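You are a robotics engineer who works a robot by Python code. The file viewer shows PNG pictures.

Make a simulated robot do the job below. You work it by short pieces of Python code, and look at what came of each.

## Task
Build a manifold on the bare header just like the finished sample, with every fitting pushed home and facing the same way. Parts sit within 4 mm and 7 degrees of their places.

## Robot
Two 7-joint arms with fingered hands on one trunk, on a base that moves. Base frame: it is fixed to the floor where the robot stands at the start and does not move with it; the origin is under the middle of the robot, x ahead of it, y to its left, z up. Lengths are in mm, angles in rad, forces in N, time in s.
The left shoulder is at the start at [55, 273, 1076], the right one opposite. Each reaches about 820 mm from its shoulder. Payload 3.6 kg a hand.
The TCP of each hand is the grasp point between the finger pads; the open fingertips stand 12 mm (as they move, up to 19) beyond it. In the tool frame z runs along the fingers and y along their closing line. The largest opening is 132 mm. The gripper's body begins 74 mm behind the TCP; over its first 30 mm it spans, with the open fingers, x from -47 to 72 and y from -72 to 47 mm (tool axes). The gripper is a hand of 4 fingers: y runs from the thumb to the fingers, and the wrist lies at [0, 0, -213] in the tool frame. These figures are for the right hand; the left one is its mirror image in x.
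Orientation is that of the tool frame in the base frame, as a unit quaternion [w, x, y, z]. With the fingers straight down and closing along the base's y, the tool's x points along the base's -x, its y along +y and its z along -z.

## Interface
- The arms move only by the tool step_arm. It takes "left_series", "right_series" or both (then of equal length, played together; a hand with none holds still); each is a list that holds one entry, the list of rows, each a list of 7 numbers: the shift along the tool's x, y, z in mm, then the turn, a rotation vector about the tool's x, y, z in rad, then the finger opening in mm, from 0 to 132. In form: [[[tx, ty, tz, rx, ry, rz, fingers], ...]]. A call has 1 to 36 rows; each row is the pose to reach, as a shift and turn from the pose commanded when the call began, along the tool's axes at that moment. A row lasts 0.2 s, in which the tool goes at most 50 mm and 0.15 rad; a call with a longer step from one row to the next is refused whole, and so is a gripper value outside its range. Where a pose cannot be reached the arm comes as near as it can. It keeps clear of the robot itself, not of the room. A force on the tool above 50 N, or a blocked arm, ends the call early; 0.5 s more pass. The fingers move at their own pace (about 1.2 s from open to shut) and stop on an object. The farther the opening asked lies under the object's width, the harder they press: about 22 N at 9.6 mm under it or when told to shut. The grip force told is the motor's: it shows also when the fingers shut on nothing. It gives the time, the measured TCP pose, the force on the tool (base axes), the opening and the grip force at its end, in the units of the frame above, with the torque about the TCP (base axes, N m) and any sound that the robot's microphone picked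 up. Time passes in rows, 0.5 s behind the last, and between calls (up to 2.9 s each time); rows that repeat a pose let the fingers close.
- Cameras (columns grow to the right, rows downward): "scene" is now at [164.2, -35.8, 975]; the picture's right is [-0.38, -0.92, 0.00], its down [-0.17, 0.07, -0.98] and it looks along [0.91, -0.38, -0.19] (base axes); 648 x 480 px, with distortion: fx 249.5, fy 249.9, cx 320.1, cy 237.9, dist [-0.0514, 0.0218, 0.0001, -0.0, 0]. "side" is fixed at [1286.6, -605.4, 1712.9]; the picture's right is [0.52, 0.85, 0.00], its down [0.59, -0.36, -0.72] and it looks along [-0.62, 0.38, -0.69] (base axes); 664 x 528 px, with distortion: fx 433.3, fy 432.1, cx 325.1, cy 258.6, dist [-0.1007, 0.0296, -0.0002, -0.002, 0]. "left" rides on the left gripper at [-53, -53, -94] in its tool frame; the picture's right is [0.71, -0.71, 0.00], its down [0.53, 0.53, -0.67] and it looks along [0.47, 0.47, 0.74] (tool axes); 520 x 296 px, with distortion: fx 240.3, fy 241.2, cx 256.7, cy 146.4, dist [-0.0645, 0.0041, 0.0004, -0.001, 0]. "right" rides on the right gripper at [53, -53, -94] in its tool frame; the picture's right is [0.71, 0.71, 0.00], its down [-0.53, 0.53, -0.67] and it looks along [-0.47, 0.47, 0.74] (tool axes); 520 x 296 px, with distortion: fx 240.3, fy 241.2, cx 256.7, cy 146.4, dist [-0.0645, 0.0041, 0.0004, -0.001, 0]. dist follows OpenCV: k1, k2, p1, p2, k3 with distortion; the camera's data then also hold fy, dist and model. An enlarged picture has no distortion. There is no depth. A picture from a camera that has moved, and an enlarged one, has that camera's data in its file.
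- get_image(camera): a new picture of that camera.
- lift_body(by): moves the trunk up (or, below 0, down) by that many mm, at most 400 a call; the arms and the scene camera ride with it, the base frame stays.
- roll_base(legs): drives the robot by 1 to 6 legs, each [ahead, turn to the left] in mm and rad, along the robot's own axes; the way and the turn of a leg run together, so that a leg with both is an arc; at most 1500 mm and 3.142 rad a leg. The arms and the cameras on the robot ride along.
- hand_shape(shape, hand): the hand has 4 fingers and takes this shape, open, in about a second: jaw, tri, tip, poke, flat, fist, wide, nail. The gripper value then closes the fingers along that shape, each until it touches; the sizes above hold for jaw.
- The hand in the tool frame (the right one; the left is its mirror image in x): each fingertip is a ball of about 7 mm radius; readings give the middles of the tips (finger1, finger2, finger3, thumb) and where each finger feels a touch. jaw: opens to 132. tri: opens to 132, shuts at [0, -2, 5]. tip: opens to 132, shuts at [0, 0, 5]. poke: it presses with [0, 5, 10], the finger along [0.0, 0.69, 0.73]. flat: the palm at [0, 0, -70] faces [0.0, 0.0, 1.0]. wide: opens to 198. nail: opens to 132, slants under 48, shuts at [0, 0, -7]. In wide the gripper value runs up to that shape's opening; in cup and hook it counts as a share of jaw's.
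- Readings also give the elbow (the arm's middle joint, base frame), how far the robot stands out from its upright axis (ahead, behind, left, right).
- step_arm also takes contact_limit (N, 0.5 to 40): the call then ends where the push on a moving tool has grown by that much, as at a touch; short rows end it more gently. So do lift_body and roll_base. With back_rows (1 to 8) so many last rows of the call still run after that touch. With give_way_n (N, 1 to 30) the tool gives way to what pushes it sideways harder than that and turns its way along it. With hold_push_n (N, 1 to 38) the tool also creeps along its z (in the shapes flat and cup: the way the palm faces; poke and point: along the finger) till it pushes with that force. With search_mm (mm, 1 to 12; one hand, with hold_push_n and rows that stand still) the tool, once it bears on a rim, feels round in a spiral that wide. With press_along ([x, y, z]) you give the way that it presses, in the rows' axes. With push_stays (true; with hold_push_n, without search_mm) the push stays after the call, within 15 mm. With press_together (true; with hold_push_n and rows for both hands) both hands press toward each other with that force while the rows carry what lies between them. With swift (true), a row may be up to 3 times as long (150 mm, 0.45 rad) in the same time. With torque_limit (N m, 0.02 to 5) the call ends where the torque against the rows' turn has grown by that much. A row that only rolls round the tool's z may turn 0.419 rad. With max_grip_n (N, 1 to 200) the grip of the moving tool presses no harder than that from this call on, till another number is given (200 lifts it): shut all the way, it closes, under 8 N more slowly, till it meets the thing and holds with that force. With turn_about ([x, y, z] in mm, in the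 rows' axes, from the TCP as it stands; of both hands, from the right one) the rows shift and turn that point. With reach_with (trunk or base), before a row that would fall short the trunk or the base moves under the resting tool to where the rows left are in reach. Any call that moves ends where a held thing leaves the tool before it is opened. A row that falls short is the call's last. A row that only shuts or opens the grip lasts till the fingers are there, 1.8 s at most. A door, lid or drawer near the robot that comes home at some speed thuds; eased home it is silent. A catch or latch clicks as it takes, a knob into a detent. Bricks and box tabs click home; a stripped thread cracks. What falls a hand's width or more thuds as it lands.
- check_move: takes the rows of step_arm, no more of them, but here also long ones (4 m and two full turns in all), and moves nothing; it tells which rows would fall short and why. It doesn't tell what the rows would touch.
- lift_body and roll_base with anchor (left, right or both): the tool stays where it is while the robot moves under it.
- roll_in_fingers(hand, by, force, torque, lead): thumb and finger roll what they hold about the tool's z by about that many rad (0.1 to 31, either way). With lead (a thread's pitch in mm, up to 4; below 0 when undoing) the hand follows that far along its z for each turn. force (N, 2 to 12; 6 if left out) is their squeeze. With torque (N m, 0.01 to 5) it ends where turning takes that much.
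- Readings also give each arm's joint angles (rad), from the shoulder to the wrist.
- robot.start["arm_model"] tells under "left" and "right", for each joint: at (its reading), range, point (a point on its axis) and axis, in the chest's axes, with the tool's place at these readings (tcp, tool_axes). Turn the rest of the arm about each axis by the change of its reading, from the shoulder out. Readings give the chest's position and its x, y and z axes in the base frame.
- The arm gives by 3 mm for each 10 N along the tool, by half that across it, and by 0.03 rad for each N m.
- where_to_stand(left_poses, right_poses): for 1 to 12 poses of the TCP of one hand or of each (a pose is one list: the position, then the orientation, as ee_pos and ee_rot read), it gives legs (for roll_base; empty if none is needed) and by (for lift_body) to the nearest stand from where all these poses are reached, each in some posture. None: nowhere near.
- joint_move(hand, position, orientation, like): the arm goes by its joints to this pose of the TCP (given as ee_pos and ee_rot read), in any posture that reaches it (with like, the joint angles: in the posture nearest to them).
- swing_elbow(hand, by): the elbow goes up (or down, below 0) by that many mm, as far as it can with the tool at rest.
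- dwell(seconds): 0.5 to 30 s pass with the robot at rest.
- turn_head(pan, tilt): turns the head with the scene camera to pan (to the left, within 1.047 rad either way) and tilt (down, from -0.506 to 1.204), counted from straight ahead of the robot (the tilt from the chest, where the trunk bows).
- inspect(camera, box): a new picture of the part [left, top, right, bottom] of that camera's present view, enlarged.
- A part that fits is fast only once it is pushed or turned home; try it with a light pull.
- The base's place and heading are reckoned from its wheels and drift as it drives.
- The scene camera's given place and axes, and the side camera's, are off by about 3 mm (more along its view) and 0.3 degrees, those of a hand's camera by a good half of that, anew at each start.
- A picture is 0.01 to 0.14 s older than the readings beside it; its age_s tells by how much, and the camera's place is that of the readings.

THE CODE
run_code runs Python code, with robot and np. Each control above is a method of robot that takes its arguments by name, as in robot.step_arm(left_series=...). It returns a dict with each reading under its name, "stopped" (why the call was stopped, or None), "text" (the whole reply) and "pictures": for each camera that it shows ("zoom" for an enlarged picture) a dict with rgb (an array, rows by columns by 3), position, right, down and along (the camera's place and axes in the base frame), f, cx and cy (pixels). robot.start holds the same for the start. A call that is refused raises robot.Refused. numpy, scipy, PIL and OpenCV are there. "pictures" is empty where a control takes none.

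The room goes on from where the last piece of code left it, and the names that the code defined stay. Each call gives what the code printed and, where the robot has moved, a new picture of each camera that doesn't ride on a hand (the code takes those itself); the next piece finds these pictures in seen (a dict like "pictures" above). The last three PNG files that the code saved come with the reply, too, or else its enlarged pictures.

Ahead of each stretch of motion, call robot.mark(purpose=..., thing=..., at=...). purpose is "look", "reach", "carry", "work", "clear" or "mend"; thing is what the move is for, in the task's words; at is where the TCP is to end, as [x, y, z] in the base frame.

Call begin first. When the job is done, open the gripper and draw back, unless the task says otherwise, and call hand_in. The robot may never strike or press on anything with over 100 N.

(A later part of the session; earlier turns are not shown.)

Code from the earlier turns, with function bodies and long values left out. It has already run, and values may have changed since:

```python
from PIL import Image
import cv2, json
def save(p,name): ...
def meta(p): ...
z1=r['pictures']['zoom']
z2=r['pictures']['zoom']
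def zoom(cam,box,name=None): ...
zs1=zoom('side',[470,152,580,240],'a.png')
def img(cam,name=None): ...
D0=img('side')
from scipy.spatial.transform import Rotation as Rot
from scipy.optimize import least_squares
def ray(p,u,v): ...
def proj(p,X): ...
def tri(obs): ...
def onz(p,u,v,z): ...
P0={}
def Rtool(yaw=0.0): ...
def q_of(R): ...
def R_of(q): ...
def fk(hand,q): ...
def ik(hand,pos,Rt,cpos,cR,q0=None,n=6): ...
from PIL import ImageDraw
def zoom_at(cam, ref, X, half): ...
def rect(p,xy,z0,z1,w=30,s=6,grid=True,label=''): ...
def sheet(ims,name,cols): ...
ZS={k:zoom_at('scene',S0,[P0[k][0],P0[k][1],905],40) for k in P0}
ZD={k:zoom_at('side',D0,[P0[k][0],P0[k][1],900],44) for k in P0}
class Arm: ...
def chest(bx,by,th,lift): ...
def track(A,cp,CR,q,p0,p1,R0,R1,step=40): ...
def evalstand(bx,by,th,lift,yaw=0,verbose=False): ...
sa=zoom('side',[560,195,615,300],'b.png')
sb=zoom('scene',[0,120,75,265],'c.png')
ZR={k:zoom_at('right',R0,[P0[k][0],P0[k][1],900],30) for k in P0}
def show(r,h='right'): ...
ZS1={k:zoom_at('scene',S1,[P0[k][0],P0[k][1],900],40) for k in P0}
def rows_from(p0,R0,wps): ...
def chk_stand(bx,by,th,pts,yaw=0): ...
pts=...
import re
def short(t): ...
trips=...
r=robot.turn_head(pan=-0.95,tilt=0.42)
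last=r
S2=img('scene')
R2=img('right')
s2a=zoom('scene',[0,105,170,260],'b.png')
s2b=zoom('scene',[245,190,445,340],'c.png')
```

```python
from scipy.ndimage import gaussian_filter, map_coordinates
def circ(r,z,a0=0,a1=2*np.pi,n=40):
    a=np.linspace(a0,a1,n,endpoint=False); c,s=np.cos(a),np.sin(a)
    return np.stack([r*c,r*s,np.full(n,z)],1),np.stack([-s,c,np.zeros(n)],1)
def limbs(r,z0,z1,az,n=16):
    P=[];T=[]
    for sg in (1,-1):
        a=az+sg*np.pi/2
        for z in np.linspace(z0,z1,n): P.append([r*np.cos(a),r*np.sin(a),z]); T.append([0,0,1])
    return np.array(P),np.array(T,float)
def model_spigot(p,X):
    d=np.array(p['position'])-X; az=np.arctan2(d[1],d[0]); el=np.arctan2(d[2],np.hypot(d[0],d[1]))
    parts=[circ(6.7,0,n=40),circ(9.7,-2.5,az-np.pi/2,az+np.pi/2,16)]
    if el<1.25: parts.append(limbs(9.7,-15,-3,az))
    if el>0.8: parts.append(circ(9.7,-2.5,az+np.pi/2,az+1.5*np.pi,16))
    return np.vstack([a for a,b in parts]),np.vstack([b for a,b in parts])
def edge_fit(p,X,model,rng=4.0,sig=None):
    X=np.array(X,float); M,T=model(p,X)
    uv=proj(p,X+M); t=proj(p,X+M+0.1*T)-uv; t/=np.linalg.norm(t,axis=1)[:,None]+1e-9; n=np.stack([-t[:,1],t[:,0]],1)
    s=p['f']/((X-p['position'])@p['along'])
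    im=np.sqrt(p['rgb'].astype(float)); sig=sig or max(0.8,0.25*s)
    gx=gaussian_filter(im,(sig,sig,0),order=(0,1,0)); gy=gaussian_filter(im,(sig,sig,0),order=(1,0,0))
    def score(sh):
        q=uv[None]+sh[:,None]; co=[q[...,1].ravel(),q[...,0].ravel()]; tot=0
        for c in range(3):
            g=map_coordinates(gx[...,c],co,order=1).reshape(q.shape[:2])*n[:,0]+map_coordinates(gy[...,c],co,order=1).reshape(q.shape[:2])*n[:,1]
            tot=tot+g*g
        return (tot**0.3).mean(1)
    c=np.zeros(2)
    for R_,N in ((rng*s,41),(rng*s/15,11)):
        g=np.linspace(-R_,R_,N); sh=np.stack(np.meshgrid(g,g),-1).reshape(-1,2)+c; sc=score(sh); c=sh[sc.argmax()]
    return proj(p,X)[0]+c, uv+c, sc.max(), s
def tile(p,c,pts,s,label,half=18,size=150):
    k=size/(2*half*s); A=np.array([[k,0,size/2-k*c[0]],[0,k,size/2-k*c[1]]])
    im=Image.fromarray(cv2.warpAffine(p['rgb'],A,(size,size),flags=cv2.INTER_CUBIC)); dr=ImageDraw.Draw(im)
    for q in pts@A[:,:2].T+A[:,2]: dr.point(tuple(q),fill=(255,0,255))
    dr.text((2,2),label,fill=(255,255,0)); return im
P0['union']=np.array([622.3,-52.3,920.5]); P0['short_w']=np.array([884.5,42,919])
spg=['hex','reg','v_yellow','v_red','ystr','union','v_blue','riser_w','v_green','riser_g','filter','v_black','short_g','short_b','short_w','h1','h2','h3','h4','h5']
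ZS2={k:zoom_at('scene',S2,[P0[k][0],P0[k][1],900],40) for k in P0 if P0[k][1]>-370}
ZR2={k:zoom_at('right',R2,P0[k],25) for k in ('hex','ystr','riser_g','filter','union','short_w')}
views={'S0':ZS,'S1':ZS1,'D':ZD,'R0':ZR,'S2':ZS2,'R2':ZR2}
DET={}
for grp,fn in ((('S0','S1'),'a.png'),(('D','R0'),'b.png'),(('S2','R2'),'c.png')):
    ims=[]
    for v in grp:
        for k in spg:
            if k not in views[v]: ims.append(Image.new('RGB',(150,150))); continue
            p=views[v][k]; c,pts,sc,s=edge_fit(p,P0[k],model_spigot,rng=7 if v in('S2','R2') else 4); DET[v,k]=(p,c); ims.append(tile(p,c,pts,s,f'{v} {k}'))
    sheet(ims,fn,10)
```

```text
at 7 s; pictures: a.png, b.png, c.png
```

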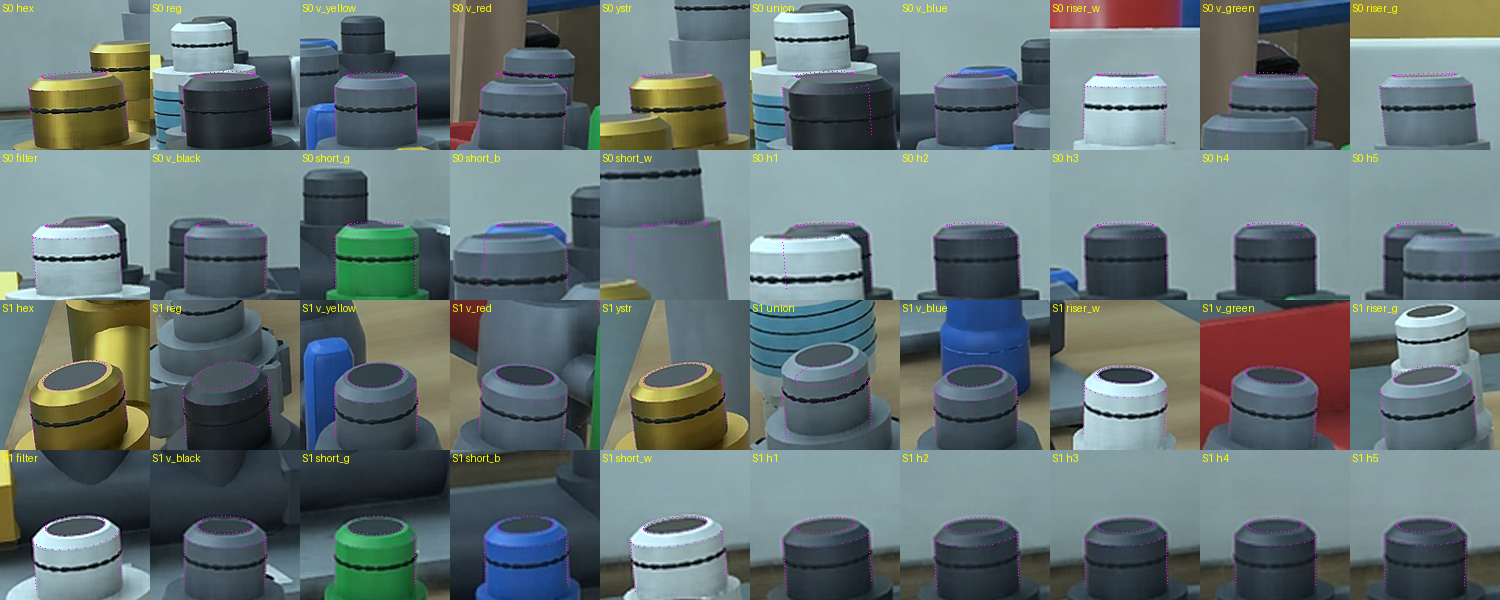

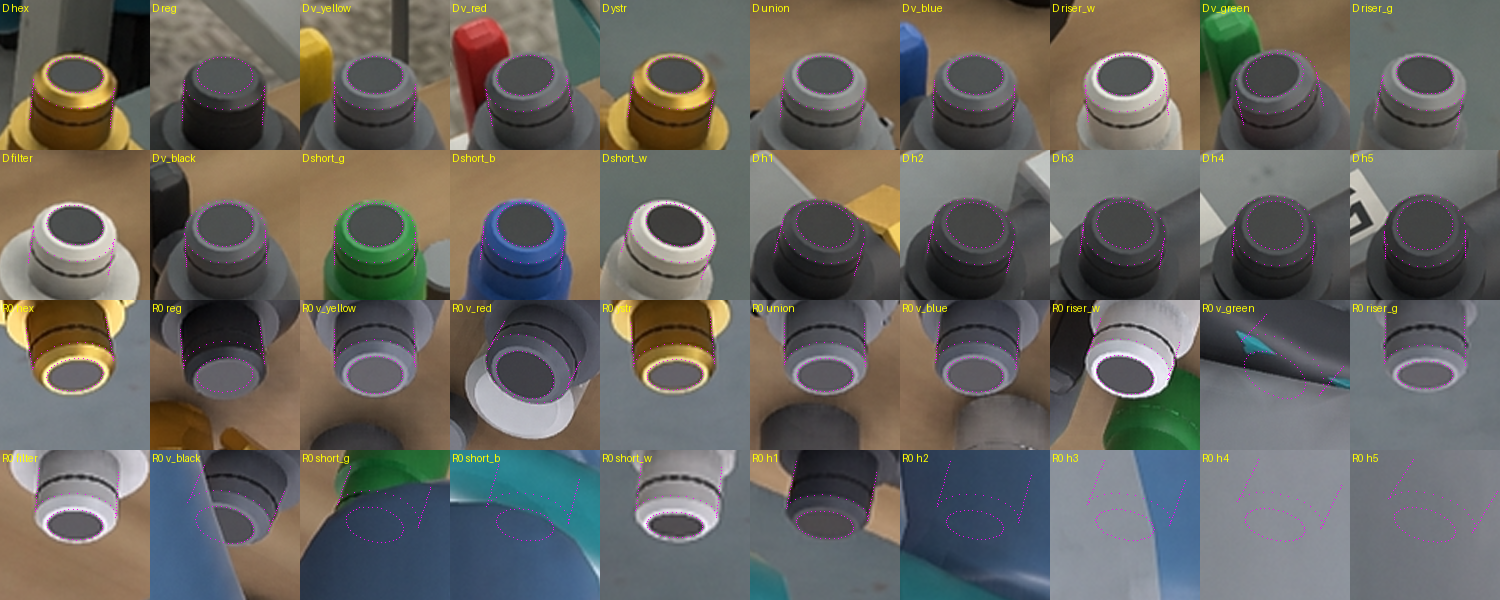

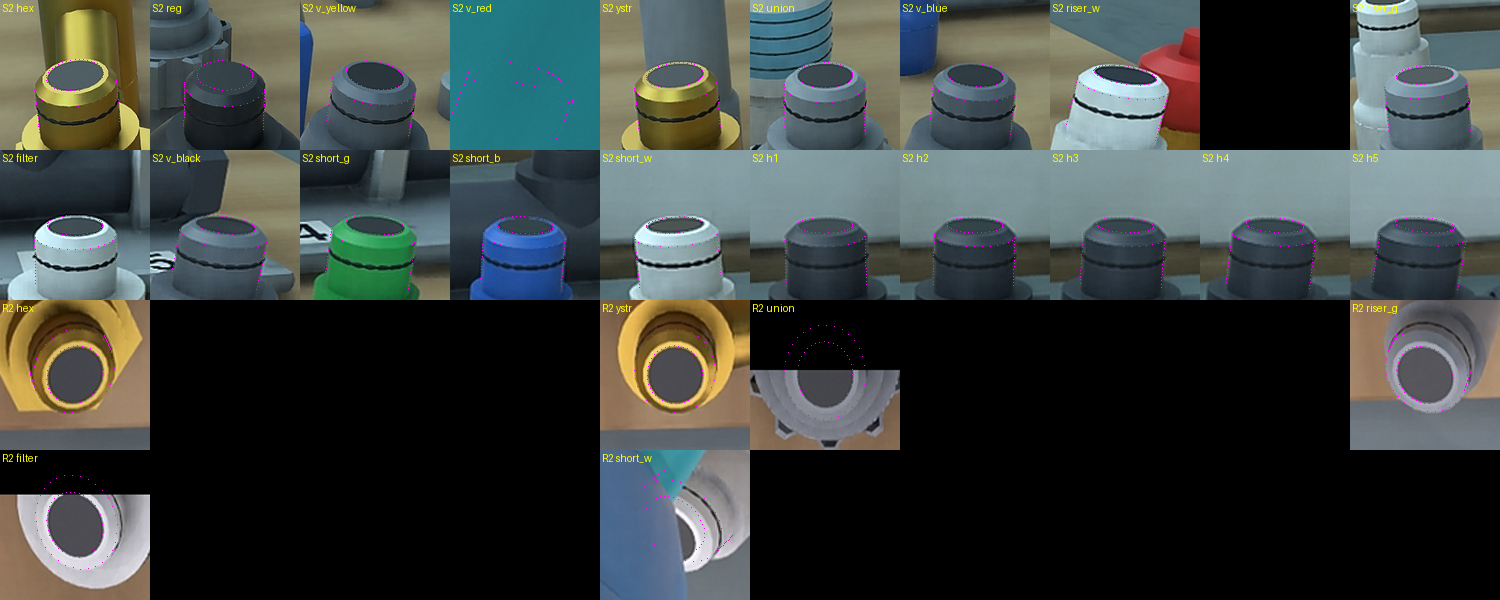

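```python
bad={('S0',k) for k in('v_red','union','short_w','h1','short_b','h5')}|{('S1','union')}|{('R0',k) for k in('v_green','v_black','short_g','short_b','h2','h3','h4','h5')}|{('S2','v_red'),('R2','union'),('R2','short_w')}
OBS=[(v,k,p,c) for (v,k),(p,c) in DET.items() if (v,k) not in bad]
VCAM={'S0':'scene','S1':'scene','S2':'scene','D':'side','R0':'right','R2':'right'}; OLD={'S0','S1','D','R0'}
CAL={'scene':np.zeros(6),'side':np.zeros(6),'right':np.zeros(6),'odo':np.zeros(3)}; VN={}
def corr(p,cam,old=False,cal=None,vn=None):
    cal=cal or CAL; e=cal[cam]+(vn if vn is not None else 0)
    A=np.array([p['right'],p['down'],p['along']],float).T
    pos=np.array(p['position'])+A@e[:3]; A=A@cv2.Rodrigues(e[3:]*1e-3)[0]
    if old or cam=='side':
        o=cal['odo']; Rz=cv2.Rodrigues(np.array([0,0,o[2]*1e-3]))[0]; c0=np.array([700,-200,0.])
        pos=Rz@(pos-c0)+c0+[o[0],o[1],0]; A=Rz@A
    q=dict(p); q.update(position=pos,right=A[:,0],down=A[:,1],along=A[:,2]); return q
MAP={k:P0[k].copy() for k in P0}
def bundle(verbose=True):
    keys=sorted({o[1] for o in OBS}); vs=sorted({o[0] for o in OBS})
    x0=np.r_[CAL['scene'],CAL['side'],CAL['right'],CAL['odo'],np.concatenate([VN.get(v,np.zeros(6)) for v in vs]),np.concatenate([MAP[k] for k in keys])]
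    grp={v:[o for o in OBS if o[0]==v] for v in vs}
    pre={v:(np.array([[(o[3][0]-o[2]['cx'])/o[2]['f'],(o[3][1]-o[2]['cy'])/o[2]['f']] for o in g]),np.array([keys.index(o[1]) for o in g])) for v,g in grp.items()}
    def un(x): return {'scene':x[:6],'side':x[6:12],'right':x[12:18],'odo':x[18:21]},x[21:21+6*len(vs)].reshape(-1,6),x[21+6*len(vs):].reshape(-1,3)
    def res(x,raw=False):
        cal,vn,X=un(x); out=[]
        for i,v in enumerate(vs):
            q=corr(grp[v][0][2],VCAM[v],v in OLD,cal,vn[i]); xy,idx=pre[v]; d=X[idx]-q['position']; z=d@q['along']
            out.append((np.stack([d@q['right'],d@q['down']],1)-xy*z[:,None]).ravel())
        if raw: return dict(zip(vs,out))
        return np.r_[np.concatenate(out)/0.15,cal['scene']/[3,3,4,5,5,5],cal['side']/[3,3,4,5,5,5],cal['right']/[1.6,1.6,2,3,3,3],cal['odo']/[10,10,20],(vn/[.3,.3,.3,.7,.7,.7]).ravel()]
    s=least_squares(res,x0,loss='soft_l1',f_scale=2.0); cal,vn,X=un(s.x)
    CAL.update({k:v.copy() for k,v in cal.items()}); VN.update(dict(zip(vs,vn.copy()))); MAP.update(dict(zip(keys,X.copy())))
    cov=np.linalg.inv(s.jac.T@s.jac); sd=np.sqrt(np.diag(cov))
    if verbose:
        for k,v in CAL.items(): print(k,v.round(2))
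        print('sd right',sd[12:18].round(2))
        for v,e in res(s.x,True).items(): print(v,'rms',e.std().round(2),'max',np.abs(e).max().round(2),VN[v].round(1))
        for k,sdk in zip(keys,un(sd)[2]): print(k,MAP[k].round(1),sdk.round(1))
bundle()
```

```text
scene [-1.28  0.21 -5.73 -0.54 -0.21  0.01]
side [ 2.69  0.53  0.73 -1.26  0.21  0.04]
right [ 0.88  0.81 -0.33 -0.61 -1.03  3.44]
odo [1.88 3.57 6.68]
sd right [1.1  1.13 1.51 1.34 1.86 1.56]
D rms 0.12 max 0.56 [ 0.  0.  0. -0.  0.  0.]
R0 rms 0.23 max 1.05 [-0.1  0.1  0.1 -0.3 -0.3 -0. ]
R2 rms 0.06 max 0.1 [ 0.1 -0.  -0.2  0.2  0.2  0.2]
S0 rms 0.1 max 0.25 [ 0.1 -0.  -0.1  0.   0.1 -0.2]
S1 rms 0.08 max 0.22 [ 0.  -0.1 -0.   0.1  0.2  0.1]
S2 rms 0.08 max 0.27 [-0.1  0.1  0.1 -0.1 -0.4  0. ]
filter [711.1 -46.3 932.5] [1.2 1.3 1.6]
h1 [881.2 -55.8 921.3] [1.4 1.4 1.7]
h2 [ 881.3 -130.9  921.4] [1.4 1.4 1.7]
h3 [ 881.4 -205.9  921.3] [1.4 1.4 1.6]
h4 [ 881.5 -281.   921.4] [1.4 1.5 1.6]
h5 [ 881.5 -356.1  921.4] [1.5 1.5 1.6]
hex [540.9  33.2 932.5] [1.  1.2 1.7]
reg [540.9 -46.9 932.7] [1.1 1.2 1.6]
riser_g [711.   33.7 951.3] [1.2 1.3 1.6]
riser_w [ 626.1 -286.4  951.5] [1.2 1.3 1.6]
short_b [ 793.6 -164.   919.4] [1.3 1.3 1.6]
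short_g [ 724.  -237.2  919.5] [1.3 1.3 1.6]
short_w [885.9  51.6 919.1] [1.4 1.4 1.7]
union [626.  -46.6 923.4] [1.1 1.2 1.6]
v_black [ 711.4 -286.4  932.5] [1.3 1.3 1.6]
v_blue [ 626.1 -126.6  932.5] [1.1 1.2 1.6]
v_green [ 626.4 -446.2  932.6] [1.4 1.4 1.6]
v_red [ 541.3 -366.8  932.6] [1.2 1.3 1.6]
v_yellow [ 541.  -126.8  932.6] [1.1 1.2 1.6]
ystr [626.   33.5 932.3] [1.1 1.2 1.7]
at 7 s; pictures: none, as the robot has not moved
```

```python
def C(v,k): return corr(views[v][k],VCAM[v],v in OLD,vn=VN.get(v))
def topview(p,X,z,half=40,s=5,label='',ring=None):
    g=(np.arange(-half,half,1/s)+.5/s); U,V=np.meshgrid(g,g)   # picture: up=+x, left=+y
    W=np.stack([X[0]-V,X[1]-U,np.full(U.shape,float(z))],-1).reshape(-1,3)
    uv=proj(p,W).astype(np.float32).reshape(U.shape+(2,))
    im=Image.fromarray(cv2.remap(p['rgb'],uv[...,0],uv[...,1],cv2.INTER_CUBIC)); dr=ImageDraw.Draw(im); c=half*s
    dr.line([c,0,c,2*c],fill=(255,0,255)); dr.line([0,c,2*c,c],fill=(255,0,255)); dr.text((3,3),label,fill=(255,255,0))
    for r_ in ring or []: dr.ellipse([c-r_*s,c-r_*s,c+r_*s,c+r_*s],outline=(0,255,255))
    return im
print(tri([(corr(s2b,'scene'),497,313),(corr(z2,'side'),463,101)]), tri([(corr(s2b,'scene'),415,210),(corr(z2,'side'),511,153)]))
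valves=['v_yellow','v_blue','v_red','v_black','v_green']
ims=[topview(C('D',k),MAP[k],918.5,half=38,s=4,label=k) for k in valves]+[topview(C('S1',k),MAP[k],918.5,half=38,s=4,label=k) for k in valves]+[topview(C('R0',k),MAP[k],918.5,half=38,s=4,label=k) for k in valves]
sheet(ims,'a.png',5)
```

```text
(array([ 510.03067952, -127.45828626,  917.29530954]), [0.1, 0.1]) (array([ 594.54219666, -127.39355774,  917.9581722 ]), [0.0, 0.0])
at 7 s; pictures: a.png
```

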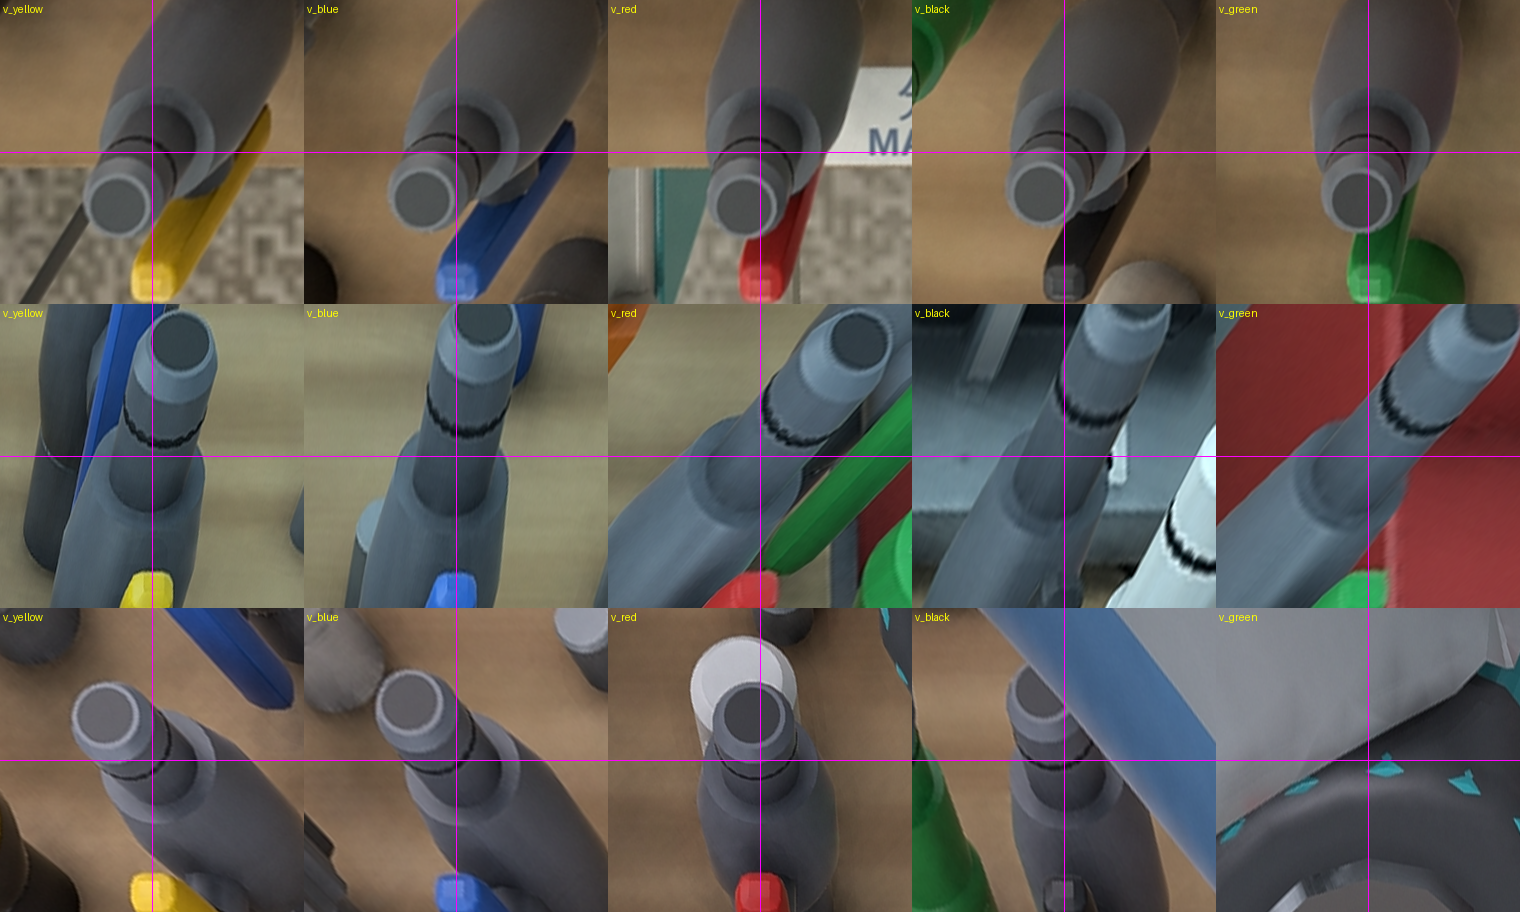

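```python
cs2a=corr(s2a,'scene',vn=VN['S2']); czs1=corr(zs1,'side'); csa=corr(sa,'side'); csb=corr(sb,'scene',True,vn=VN['S0']); cz1=corr(z1,'side')
for nm,o in {'orange top':[(cs2a,261,26),(czs1,620,213)],'yellow':[(cs2a,152,218),(czs1,468,297)],'blue':[(cs2a,316,308),(csa,175,219)],'red':[(cs2a,377,228),(csa,314,247),(csb,78,213)],'gauge back':[(cs2a,388,88),(csa,330,112),(csb,120,62)]}.items():
    X,e=tri(o); print(nm,X.round(1),e)
b=893.4
tops={'5':onz(czs1,228,88,b+44+53+40+27),'4':onz(czs1,350,108,b+40+53+53+46.5),'3':onz(czs1,490,126,b+72+53+53+47),'2':onz(czs1,620,213,b+53+72+53+49)}
print({k:v.round(1) for k,v in tops.items()})
pc=[onz(cz1,u,v,857.5) for u,v in ((108,240),(357,485),(448,453))]; ang=np.arctan2(*(pc[1]-pc[0])[[1,0]]); print(np.round(pc,1),np.degrees(ang))
```

```text
orange top [ 868.1  377.9 1126.9] [0.3, 0.3]
yellow [ 799.8  425.4 1023.8] [0.7, 0.7]
blue [873.6 410.9 949.1] [0.1, 0.1]
red [949.1 398.6 991.3] [0.4, 0.1, 0.4]
gauge back [ 939.4  355.9 1091.3] [0.5, 0.4, 0.3]
{'5': array([ 642.3,  422. , 1057.4]), '4': array([ 713.8,  414. , 1085.9]), '3': array([ 787. ,  403.7, 1118.4]), '2': array([ 863.1,  389.2, 1120.4])}
[[599.4 370.6 857.5]
 [971.2 304.2 857.5]
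 [988.9 408.1 857.5]] -10.115604686439463
at 7 s; pictures: none, as the robot has not moved
```

```python
def topview(p,X,z,half=40,s=5,label='',ring=None,rot=0.):
    g=(np.arange(-half,half,1/s)+.5/s); U,V=np.meshgrid(g,g); c_,s_=np.cos(rot),np.sin(rot)
    W=np.stack([X[0]-V*c_+U*s_,X[1]-V*s_-U*c_,np.full(U.shape,float(z))],-1).reshape(-1,3)
    uv=proj(p,W).astype(np.float32).reshape(U.shape+(2,))
    im=Image.fromarray(cv2.remap(p['rgb'],uv[...,0],uv[...,1],cv2.INTER_CUBIC)); dr=ImageDraw.Draw(im); c=half*s
    dr.line([c,0,c,2*c],fill=(255,0,255)); dr.line([0,c,2*c,c],fill=(255,0,255)); dr.text((3,3),label,fill=(255,255,0))
    for r_ in ring or []: dr.ellipse([c-r_*s,c-r_*s,c+r_*s,c+r_*s],outline=(0,255,255))
    return im
rotS=np.radians(79.9-180); u_=np.array([np.cos(np.radians(-10.1)),np.sin(np.radians(-10.1))])
SA={i:np.array([868.1,377.9])+(2-i)*75*u_ for i in range(1,6)}
b=894.5
def sview(i,z,label,half=44,s=3.4):
    p=corr(zoom_at('side',D0,[*SA[i],z],44),'side'); return topview(p,SA[i],z,half=half,s=s,label=label,rot=rotS)
ims=[sview(5,b+44+55,'black'),sview(4,b+93+55,'green'),sview(3,b+72+55,'yellow'),sview(2,b+55,'blue'),sview(1,b+40+55,'red'),
     sview(2,b+125+44,'hex'),sview(2,b+178+30,'orange'),sview(5,b+36,'union'),sview(1,b+93+38,'ystr'),sview(1,b+146+68,'gauge')]
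ims+=[topview(C('D',k),MAP[k],863.5+z,half=44,s=3.4,label=k) for k,z in (('hex',44),('orange',30),('union',36),('ystr',38),('gauge',68))]
sheet(ims,'a.png',5)
```

```text
at 7 s; pictures: a.png
```

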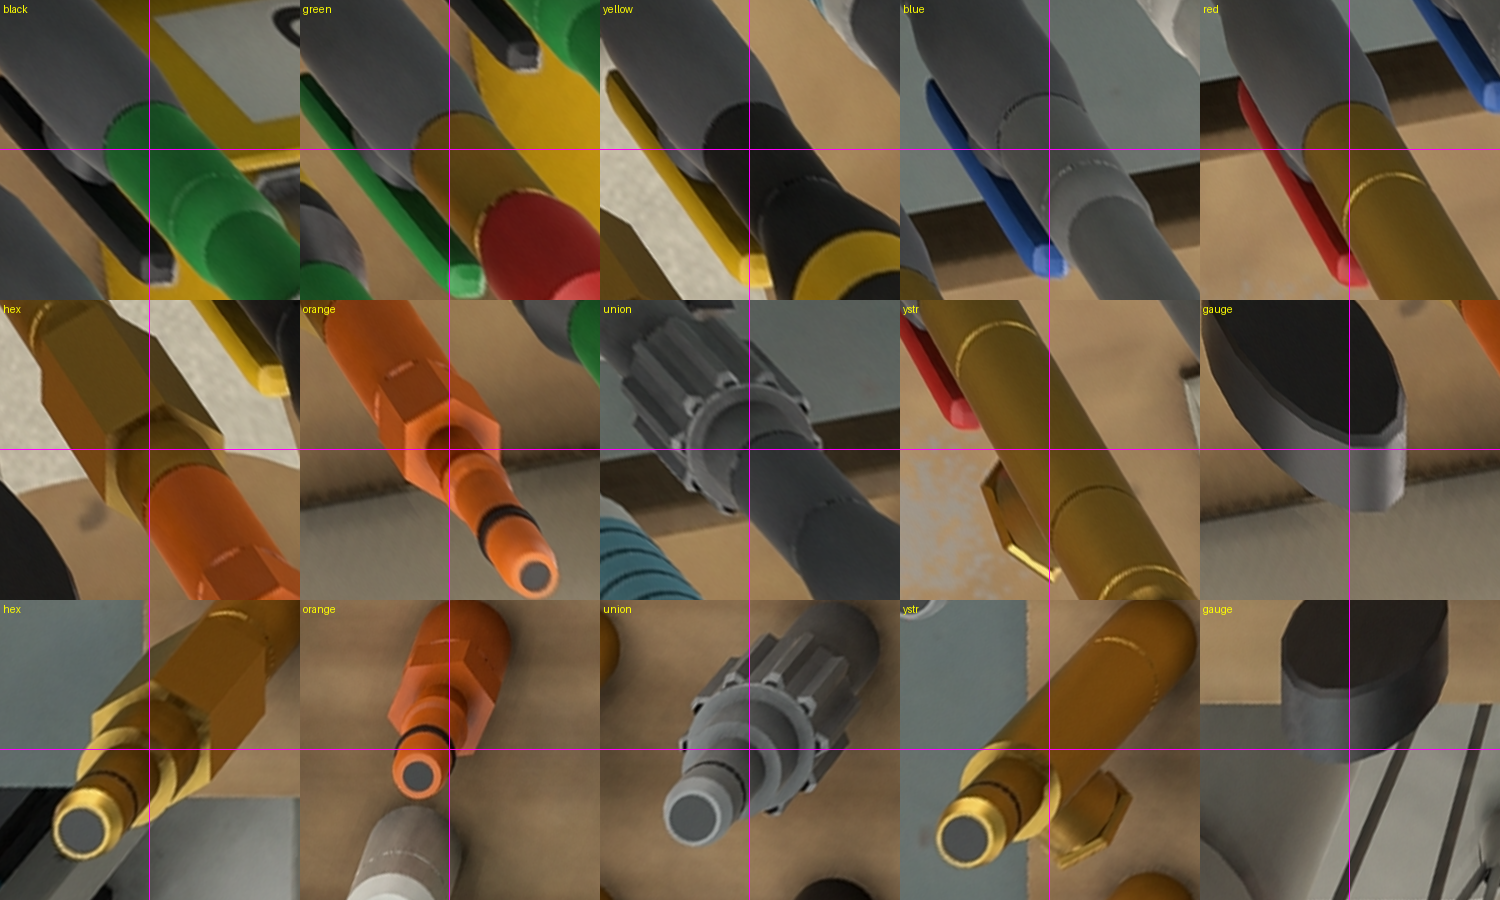

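```python
def mk(circles,limbl):
    def model(p,X):
        d=np.array(p['position'])-X; az=np.arctan2(d[1],d[0]); parts=[]
        for r_,z,full in circles: parts.append(circ(r_,z,n=36) if full else circ(r_,z,az-np.pi/2,az+np.pi/2,20))
        for r_,z0,z1 in limbl: parts.append(limbs(r_,z0,z1,az))
        return np.vstack([a for a,b in parts]),np.vstack([b for a,b in parts])
    return model
MOD={'orange':mk([(4.4,0,1)],[]),'vent':mk([(5.8,0,1)],[(16.8,-24,-11)]),'cap':mk([(11.3,0,1),(14,-3,0)],[(14,-25,-4)]),'rose':mk([(19.5,-6.5,0),(19.5,-11,0),(14,-47,0)],[(14,-45,-31)]),'gauge':mk([(14,0,0)],[(14,1,20)])}
MAP['orange']=onz(C('D','orange'),*proj(ZD['orange'],P0['orange'])[0],918.5)
MAP['vent']=P0['vent']+[5,5,1]; MAP['cap']=P0['cap']+[4.5,3,1.5]; MAP['rose']=np.array([541.4,-446.6,910.5]); MAP['gauge']=np.array([541.1,-286.7,863.5])
ims=[]
for k,vs in (('orange',('D','S1')),('vent',('D','S1','S2')),('cap',('D','S0','S1')),('rose',('D','S0','S1')),('gauge',('D','S0','S1'))):
    o=[]
    for v in vs:
        if k not in views[v]: continue
        p=C(v,k); c,pts,sc,s=edge_fit(p,MAP[k],MOD[k],rng=5); ims.append(tile(p,c,pts,s,f'{v} {k}',half=45,size=300)); o.append((p,*c))
    print(k,MAP[k].round(1),tri(o))
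sheet(ims,'a.png',5)
```

```text
orange [ 653.7 -374.9  918.5] (array([ 652.85444289, -377.27818805,  918.75420085]), [2.1, 2.1])
vent [ 758.  -427.   910.3] (array([ 757.67529983, -427.19209421,  909.06209853]), [0.2, 0.2])
cap [ 585.9 -358.2  890.3] (array([ 584.94017799, -358.0913363 ,  889.24682931]), [0.1, 0.1, 0.1])
rose [ 541.4 -446.6  910.5] (array([ 540.24755671, -445.85392598,  908.41594479]), [1.1, 2.2, 2.4])
gauge [ 541.1 -286.7  863.5] (array([ 541.15740777, -286.90244596,  861.10523407]), [0.1, 0.0, 0.1])
at 7 s; pictures: a.png
```

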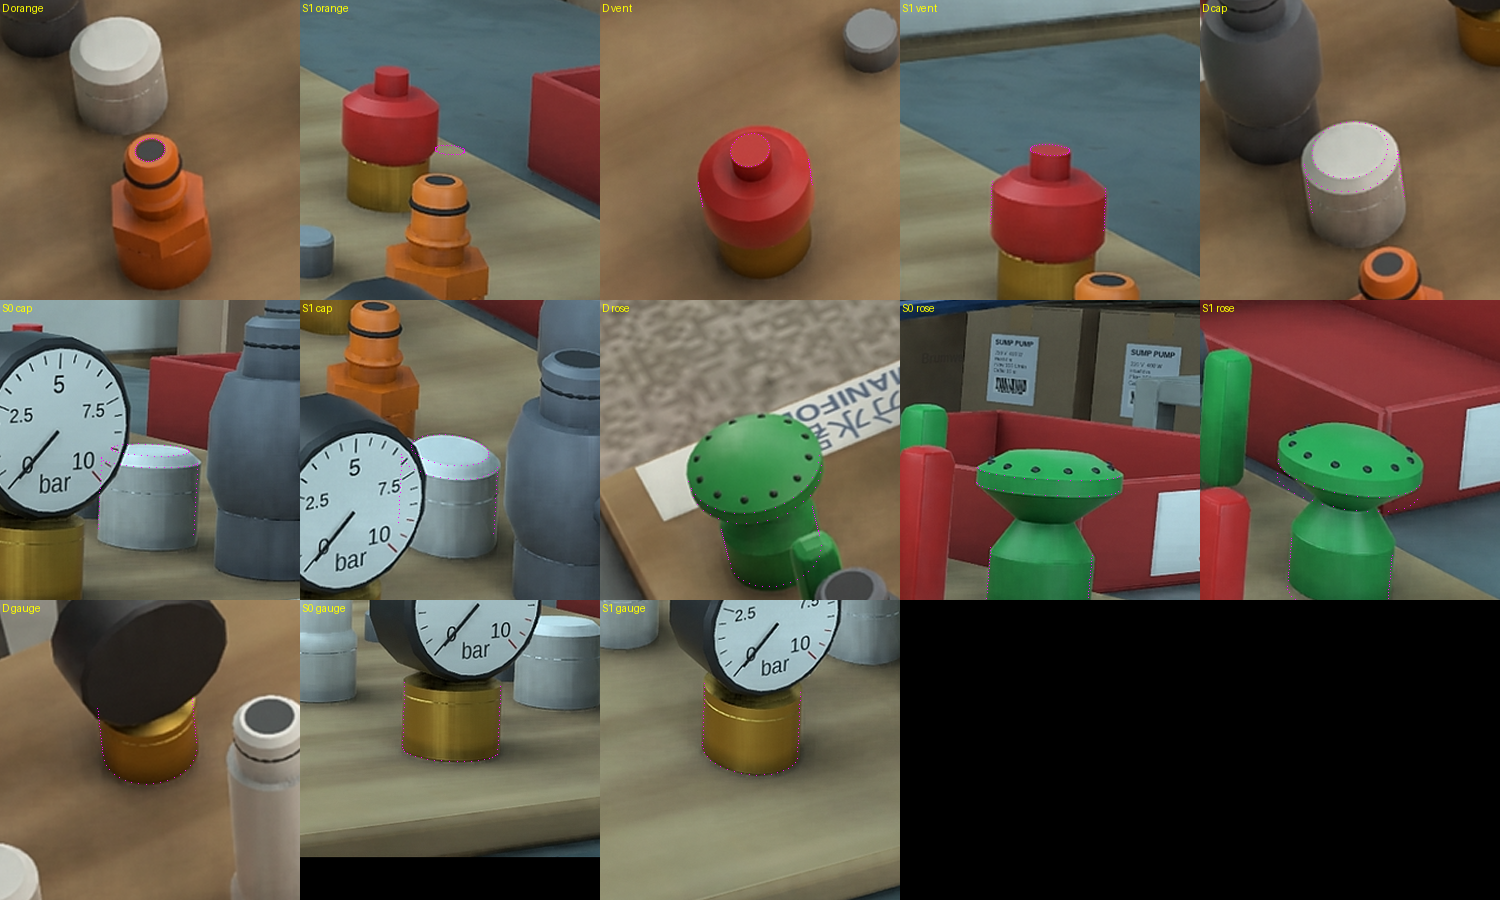

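```python
ZB=861.4
MAP['vent']=np.array([757.7,-427.2,909.1]); MAP['cap']=np.array([584.9,-358.1,889.2])
X=onz(C('D','orange'),*edge_fit(C('D','orange'),MAP['orange'],MOD['orange'],rng=5)[0],911.4); o=[]
for v in ('D','S1'):
    p=C(v,'orange'); o.append((p,*edge_fit(p,X,MOD['orange'],rng=3)[0]))
MAP['orange'],e=tri(o); print(MAP['orange'],e)
MAP['rose']=np.array([541.4,-446.6,910.]); MAP['gauge']=np.array([541.1,-286.8,932.])
# name: total height, pitch, largest radius, grip dia, height of the tips' middles
PART={'short':(58,42,14,24,30),'riser':(90,74,14,24,42),'valve':(71,55,17.5,35,33),'union':(62,46,22,28,45),'filter':(71,55,17.5,34,36),'ystr':(71,55,14,28,36),
      'hex':(71,55,19.5,28,53),'reg':(71,55,20.5,41,34),'gauge':(71,0,24,28,12),'orange':(50,0,16,28,14),'rose':(49,0,19.5,39,39),'vent':(48,0,17,33.6,27),'cap':(28,0,14,28,13)}
def kind(k): return 'valve' if k.startswith('v_') else k.split('_')[0]
STACK={1:['short_w','v_red','ystr','gauge'],2:['v_blue','riser_g','hex','orange'],3:['riser_w','v_yellow','reg','rose'],4:['short_b','filter','v_green','vent'],5:['union','v_black','short_g','cap']}
PORT={k:i for i,s in STACK.items() for k in s}
LOC={k:np.array([MAP[k][0],MAP[k][1],ZB]) for k in PORT}   # middle of each part's lower face
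def obstacles(skip=()):
    ob=[]
    for k,p in LOC.items():
        if k in skip: continue
        H,pitch,R_,_,_=PART[kind(k)]
        ob.append((k,p[0],p[1],R_,p[2]+(pitch or H))); ob.append((k,p[0],p[1],9.7,p[2]+H))
        if kind(k)=='valve': ob.append((k+'.h',p[0]-32.5,p[1],7,p[2]+57))
        if k=='ystr': ob.append((k+'.b',p[0]-26,p[1],12,p[2]+52))
    for i in range(1,6):
        h=MAP[f'h{i}']
        if f'h{i}' not in skip: ob.append((f'h{i}',h[0],h[1],9.7,h[2]))
    for y in np.arange(-400,-14,12):
        if 'pipe' not in skip: ob.append(('pipe',881.3,y,16,903))
    return ob
def clearance(path,held=None,hz=0,skip=()):
    ob=obstacles(tuple(skip)+((held,) if held else ())); O=np.array([o[1:] for o in ob]); best=(1e9,None)
    for i,(p,R,g) in enumerate(path):
        rt=max(g,PART[kind(held)][3] if held else 0)/2+7; B=[]
        for a in (0,1,2,3):
            e=R@np.array([np.cos(a*np.pi/2),np.sin(a*np.pi/2),0])
            for rr,zz,rad in ((rt,-19,7.5),(rt,3,9),((rt+37)/2+8,28,10),(37,60,10)): q=p+e*rr; B.append((q[0],q[1],rad,p[2]+zz))
        c=p+R@np.array([53,-53,-74]); B.append((c[0],c[1],24,c[2])); B.append((p[0],p[1],48,p[2]+70))
        if held:
            B.append((p[0],p[1],14,p[2]-hz)); B.append((p[0],p[1],PART[kind(held)][2],p[2]-hz+18))
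            if kind(held)=='valve': B.append((p[0]-32.5,p[1],7,p[2]-hz+9))
            if held=='ystr': B.append((p[0]-26,p[1],12,p[2]-hz+25))
        B=np.array(B); dh=np.hypot(B[:,None,0]-O[None,:,0],B[:,None,1]-O[None,:,1])-B[:,None,2]-O[None,:,2]; dv=B[:,None,3]-O[None,:,3]
        d=np.where((dh>0)&(dv>0),np.hypot(dh,dv),np.maximum(dh,dv)); j=np.unravel_index(d.argmin(),d.shape)
        if d[j]<best[0]: best=(round(float(d[j]),1),ob[j[1]][0],i,int(j[0]))
    return best
def smooth(wps,rad=45):
    wps=[np.array(w,float) for w in wps]; out=[wps[0]]
    for i in range(1,len(wps)-1):
        a,b,c=wps[i-1:i+2]; la,lc=np.linalg.norm(a-b),np.linalg.norm(c-b)
        ra=min(rad,la*(0.5 if i>1 else 0.6)); rc=min(rad,lc*(0.5 if i<len(wps)-2 else 0.6))
        A=b+(a-b)/la*ra; Cc=b+(c-b)/lc*rc
        for t in np.linspace(0,1,12): out.append((1-t)**2*A+2*t*(1-t)*b+t*t*Cc)
    out.append(wps[-1]); return np.array(out)
def timed(P,vmax=42,acc=10,v0=6,v1=4):
    s=np.r_[0,np.cumsum(np.linalg.norm(np.diff(P,axis=0),axis=1))]; L=s[-1]
    ss=np.linspace(0,L,400); v=np.minimum(vmax,np.minimum(np.sqrt(v0**2+2*acc*ss),np.sqrt(v1**2+2*acc*(L-ss))))
    t=np.r_[0,np.cumsum(np.diff(ss)/((v[1:]+v[:-1])/2))]; n=max(1,int(np.ceil(t[-1])))
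    si=np.interp(np.arange(1,n+1)/n*t[-1],t,ss)
    return np.stack([np.interp(si,s,P[:,j]) for j in range(3)],1),si/L
def cur(): return np.array(last['right_ee_pos'],float),R_of(last['right_ee_rot'])
def sst(x): x=np.clip(x,0,1); return x*x*(3-2*x)
def mkpath(wps,R1,g0,g1,rspan=(0.1,0.85),gspan=(0.2,0.8),start=None,rad=45,**kw):
    p0,R0_=start or cur(); P,f=timed(smooth([p0]+list(wps),rad),**kw); rv=Rot.from_matrix(R1@R0_.T).as_rotvec(); n=len(P); out=[]
    for i,p in enumerate(P):
        u=(i+1)/n; out.append((p,Rot.from_rotvec(rv*sst((u-rspan[0])/(rspan[1]-rspan[0]))).as_matrix()@R0_,g0+(g1-g0)*sst((f[i]-gspan[0])/(gspan[1]-gspan[0]))))
    return out
def dense(path):
    p0,R0_=cur(); out=[]; prev=p0
    for p,R,g in path:
        for t in (1/3,2/3,1): out.append((prev+(p-prev)*t,R,g))
        prev=p
    return out
def check(path): return robot.check_move(right_series=[rows_from(*cur(),path)])['text'].split('\n')[0]
def run(path,**kw):
    global last
    last=robot.step_arm(right_series=[rows_from(*cur(),path)],**kw); show(last)
    std=set(robot.start.keys())
    ex={k:v for k,v in last.items() if k not in std and not k.startswith('left')}
    if ex: print('   ',ex)
    return last
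g=LOC['short_w']
path=mkpath([[g[0]-25,g[1]-8,1050],[g[0],g[1],955]],Rtool(0),132,50,rspan=(0,0.95),gspan=(0.1,0.8),vmax=38,rad=90)
rw=np.array(rows_from(*cur(),path)); print(len(path),np.linalg.norm(np.diff(rw[:,3:6],axis=0),axis=1).max(),clearance(dense(path)))
print(check(path+[(np.array([g[0],g[1],901]),Rtool(0),50)]))
```

```text
[ 648.40639792 -373.60558245  911.50740107] [0.1, 0.1]
16 0.1529455396722585 (22.2, 'short_w', 47, 0)
every row is in reach
at 7 s; pictures: scene, side
```

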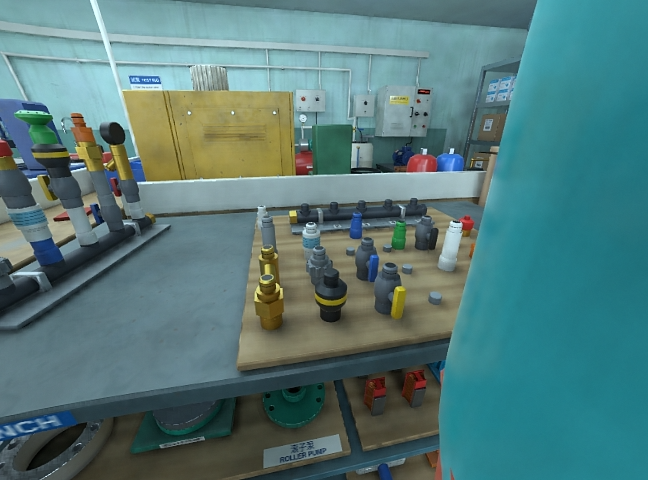

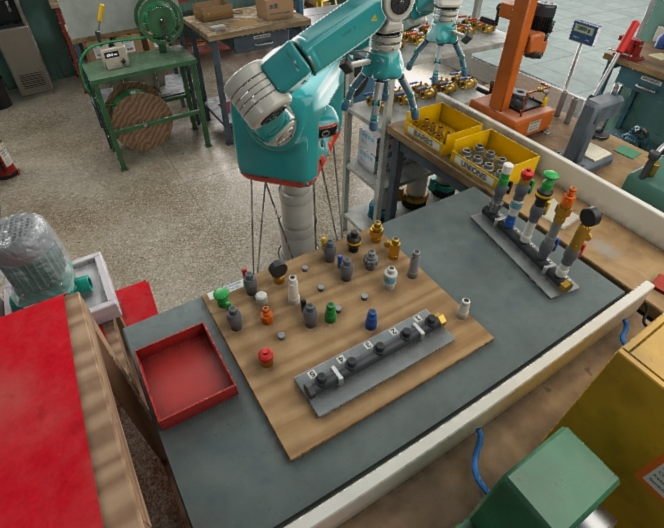

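```python
path=mkpath([[g[0]-25,g[1]-8,1050],[g[0],g[1],955]],Rtool(0),132,50,rspan=(0,0.97),gspan=(0.1,0.8),vmax=35,rad=90)
robot.mark(purpose='reach',thing='white short adapter',at=[float(g[0]),float(g[1]),901])
run(path); print(last['text'])
def handview(keys,name,tag,add=True,rng=4):
    Rp=img('right'); ims=[]; out={}
    for k in keys:
        p=zoom_at('right',corr(Rp,'right'),MAP[k],42); q=corr(p,'right')
        c,pts,sc,s=edge_fit(q,MAP[k],MOD.get(k,model_spigot),rng=rng); ims.append(tile(p,c,pts,s,k,size=296))
        X=onz(q,*c,MAP[k][2]); print(k,'seen-map',(X-MAP[k]).round(2)); out[k]=(p,c)
    S=Image.new('RGB',(520+296*len(ims),296)); S.paste(Image.fromarray(Rp['rgb']),(0,0))
    for i,im in enumerate(ims): S.paste(im,(520+296*i,0))
    S.save(name); return out
hv=handview(['short_w','h1'],'a.png','R3')
```

```text
t 11.9 stopped None pos [885.2, 51.4, 957.7] rot [0.0, 0.382, 0.924, 0.0] F [-0.4, -0.5, 0.5] T [0.0, 0.02, 0.0] gap 49.7 grip 0.0
    {"right joints allow a turn about the tool's z of": [3.142, -2.967]}
time: 11.9
left_ee_pos: [442.8, 263.6, 1297.7]
left_ee_rot: [0.0, -0.375, 0.927, 0.0]
left_force: [-0.8, 0.4, -0.1]
left_ft_torque: [-0.02, 0.01, 0.0]
left_finger_gap: 132.0
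left_grip_force: 0.0
left_shape: jaw
left_fingertips: [[-72.9, 0.8, 5.1], [0.1, 73.0, 5.7], [72.4, 0.2, 4.8], [0.1, -73.2, 5.2]]
left_joint angles: [2.115, 0.393, -1.065, 1.004, -1.199, 2.011, -0.351]
left_elbow: [197.8, 350.9, 1382.1]
right_ee_pos: [885.2, 51.4, 957.7]
right_ee_rot: [0.0, 0.382, 0.924, 0.0]
right_force: [-0.4, -0.5, 0.5]
right_ft_torque: [0.0, 0.02, 0.0]
right_finger_gap: 49.7
right_grip_force: 0.0
right_shape: jaw
right_fingertips: [[31.4, -0.2, 5.5], [0.3, 32.3, 4.4], [-31.9, 0.4, 5.7], [0.1, -31.8, 4.7]]
right_joint angles: [1.571, 0.948, -1.972, 0.759, 2.18, -1.272, -0.033]
right_elbow: [666.4, -124.3, 1244.0]
right joints allow a turn about the tool's z of: [3.142, -2.967]
trunk travel left (down, up): [-465.0, 211.0]
robot x, y, heading: [135.7, -23.6, 0.765]
stands out: [653.0, 256.0, 342.0, 530.0]
chest position: [140.4, -19.7, 1188.6]
chest axes: [[0.7191, 0.6946, -0.0179], [-0.6947, 0.7193, 0.0001], [0.0129, 0.0124, 0.9998]]
head pan, tilt: [-0.949, 0.421]
short_w seen-map [ 0.5  -2.35  0.  ]
h1 seen-map [ 0.5  -2.41  0.  ]
at 12 s; pictures: scene, side, a.png
```

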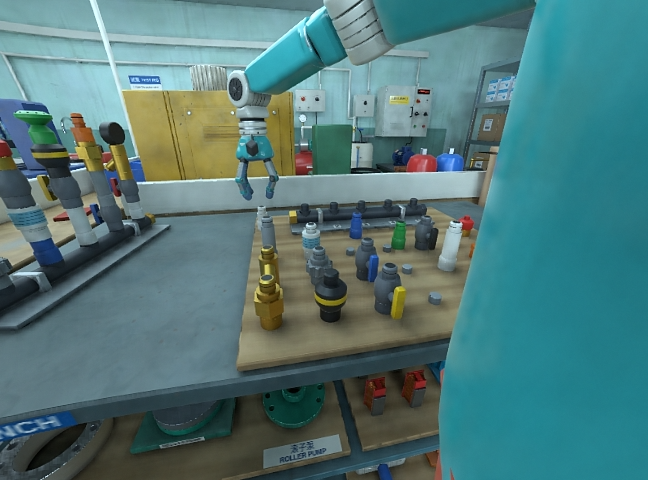

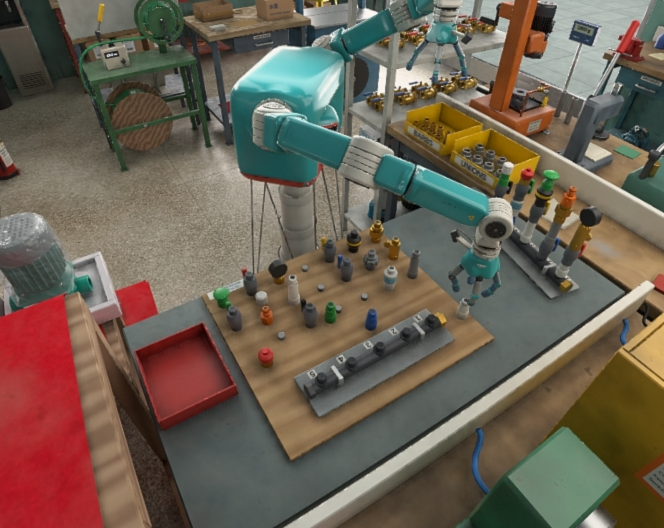

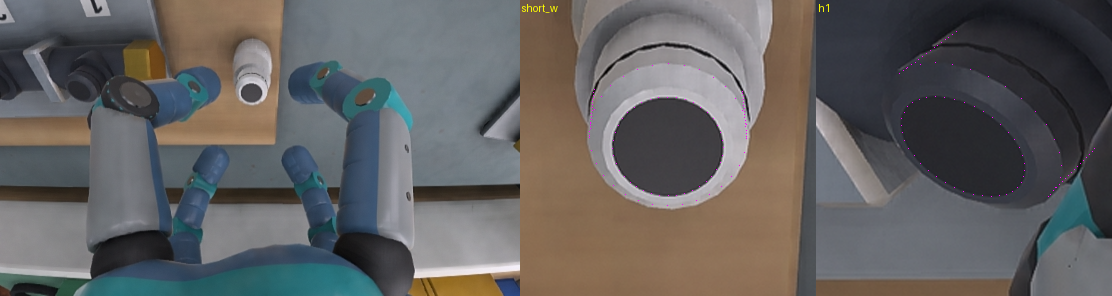

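```python
def addview(tag,hv):
    VCAM[tag]='right'
    for k,(p,c) in hv.items(): OBS.append((tag,k,p,c))
addview('R3',hv); bundle()
def tipsW():
    p,R=cur(); return np.array(last['right_fingertips'])@R.T+p
def ballmodel(dirv,r=7.0):
    def model(p,X):
        d=X-np.array(p['position']); d/=np.linalg.norm(d); a=dirv-d*(dirv@d); a/=np.linalg.norm(a); b=np.cross(d,a)
        t=np.linspace(-1.7,1.7,40); return r*(np.outer(np.cos(t),a)+np.outer(np.sin(t),b)),np.outer(-np.sin(t),a)+np.outer(np.cos(t),b)
    return model
Rp=img('right'); S3=img('scene'); ims=[]; T=tipsW(); pc,_=cur()
for cam,ref in (('right',Rp),('scene',S3),('side',D0)):
    for i,X in enumerate(T):
        e=pc-X; e[2]=0; e/=np.linalg.norm(e); dv=e*0.7+np.array([0,0,-0.7])
        p=corr(zoom_at(cam,ref,X,42),cam); c,pts,sc,s=edge_fit(p,X,ballmodel(dv),rng=3); d=(c-proj(p,X)[0])/s
        print(cam,i,d.round(2)); ims.append(tile(p,c,pts,s,f'{cam}{i}',half=25,size=250))
sheet(ims,'a.png',4)
```

```text
scene [-0.53 -0.1  -6.19 -0.45  0.87  0.23]
side [ 0.93 -0.11  1.26 -1.18  0.6   0.94]
right [ 1.66  0.27 -1.29 -0.47 -1.92  4.22]
odo [2.14 3.38 6.43]
sd right [0.75 1.   1.19 1.1  1.71 1.43]
D rms 0.12 max 0.53 [ 0. -0.  0. -0.  0.  0.]
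R0 rms 0.23 max 1.04 [-0.1  0.1  0.1 -0.3 -0.4 -0.1]
R2 rms 0.06 max 0.1 [ 0.1 -0.1 -0.2  0.3  0.2  0.3]
R3 rms 0.01 max 0.02 [ 0.1 -0.  -0.   0.   0.1  0. ]
S0 rms 0.1 max 0.26 [ 0.1 -0.1 -0.2  0.   0.1 -0.3]
S1 rms 0.08 max 0.21 [ 0.  -0.  -0.   0.1  0.2  0.1]
S2 rms 0.08 max 0.28 [-0.1  0.1  0.2 -0.1 -0.3  0.2]
filter [710.4 -47.6 933. ] [0.6 0.6 1.5]
h1 [880.4 -57.3 921.8] [0.6 0.6 1.5]
h2 [ 880.4 -132.4  921.9] [0.6 0.6 1.5]
h3 [ 880.4 -207.4  921.9] [0.6 0.6 1.5]
h4 [ 880.5 -282.4  921.9] [0.6 0.6 1.5]
h5 [ 880.3 -357.4  922. ] [0.6 0.6 1.5]
hex [540.4  32.1 933. ] [0.7 0.8 1.5]
reg [540.2 -47.9 933.3] [0.7 0.7 1.5]
riser_g [710.4  32.4 951.8] [0.6 0.7 1.5]
riser_w [ 625.1 -287.4  952. ] [0.6 0.6 1.5]
short_b [ 792.7 -165.3  919.9] [0.6 0.6 1.5]
short_g [ 723.1 -238.4  920.1] [0.6 0.6 1.5]
short_w [885.2  50.  919.6] [0.6 0.6 1.5]
union [625.3 -47.7 923.9] [0.6 0.7 1.5]
v_black [ 710.4 -287.5  933.1] [0.6 0.6 1.5]
v_blue [ 625.3 -127.7  933. ] [0.6 0.6 1.5]
v_green [ 625.2 -447.1  933.2] [0.8 0.7 1.5]
v_red [ 540.3 -367.6  933.2] [0.7 0.7 1.5]
v_yellow [ 540.3 -127.8  933.1] [0.7 0.7 1.5]
ystr [625.4  32.3 932.9] [0.6 0.7 1.5]
right 0 [ 0.97 -0.85]
right 1 [-0.3   1.12]
right 2 [-1.09 -0.11]
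right 3 [ 1.01 -0.37]
scene 0 [-1.05  0.6 ]
scene 1 [0.26 0.71]
scene 2 [-0.82 -1.75]
scene 3 [-0.76  0.55]
side 0 [ 0.52 -0.04]
side 1 [1.24 1.69]
side 2 [-0.03  3.2 ]
side 3 [0.64 1.72]
at 12 s; pictures: a.png
```

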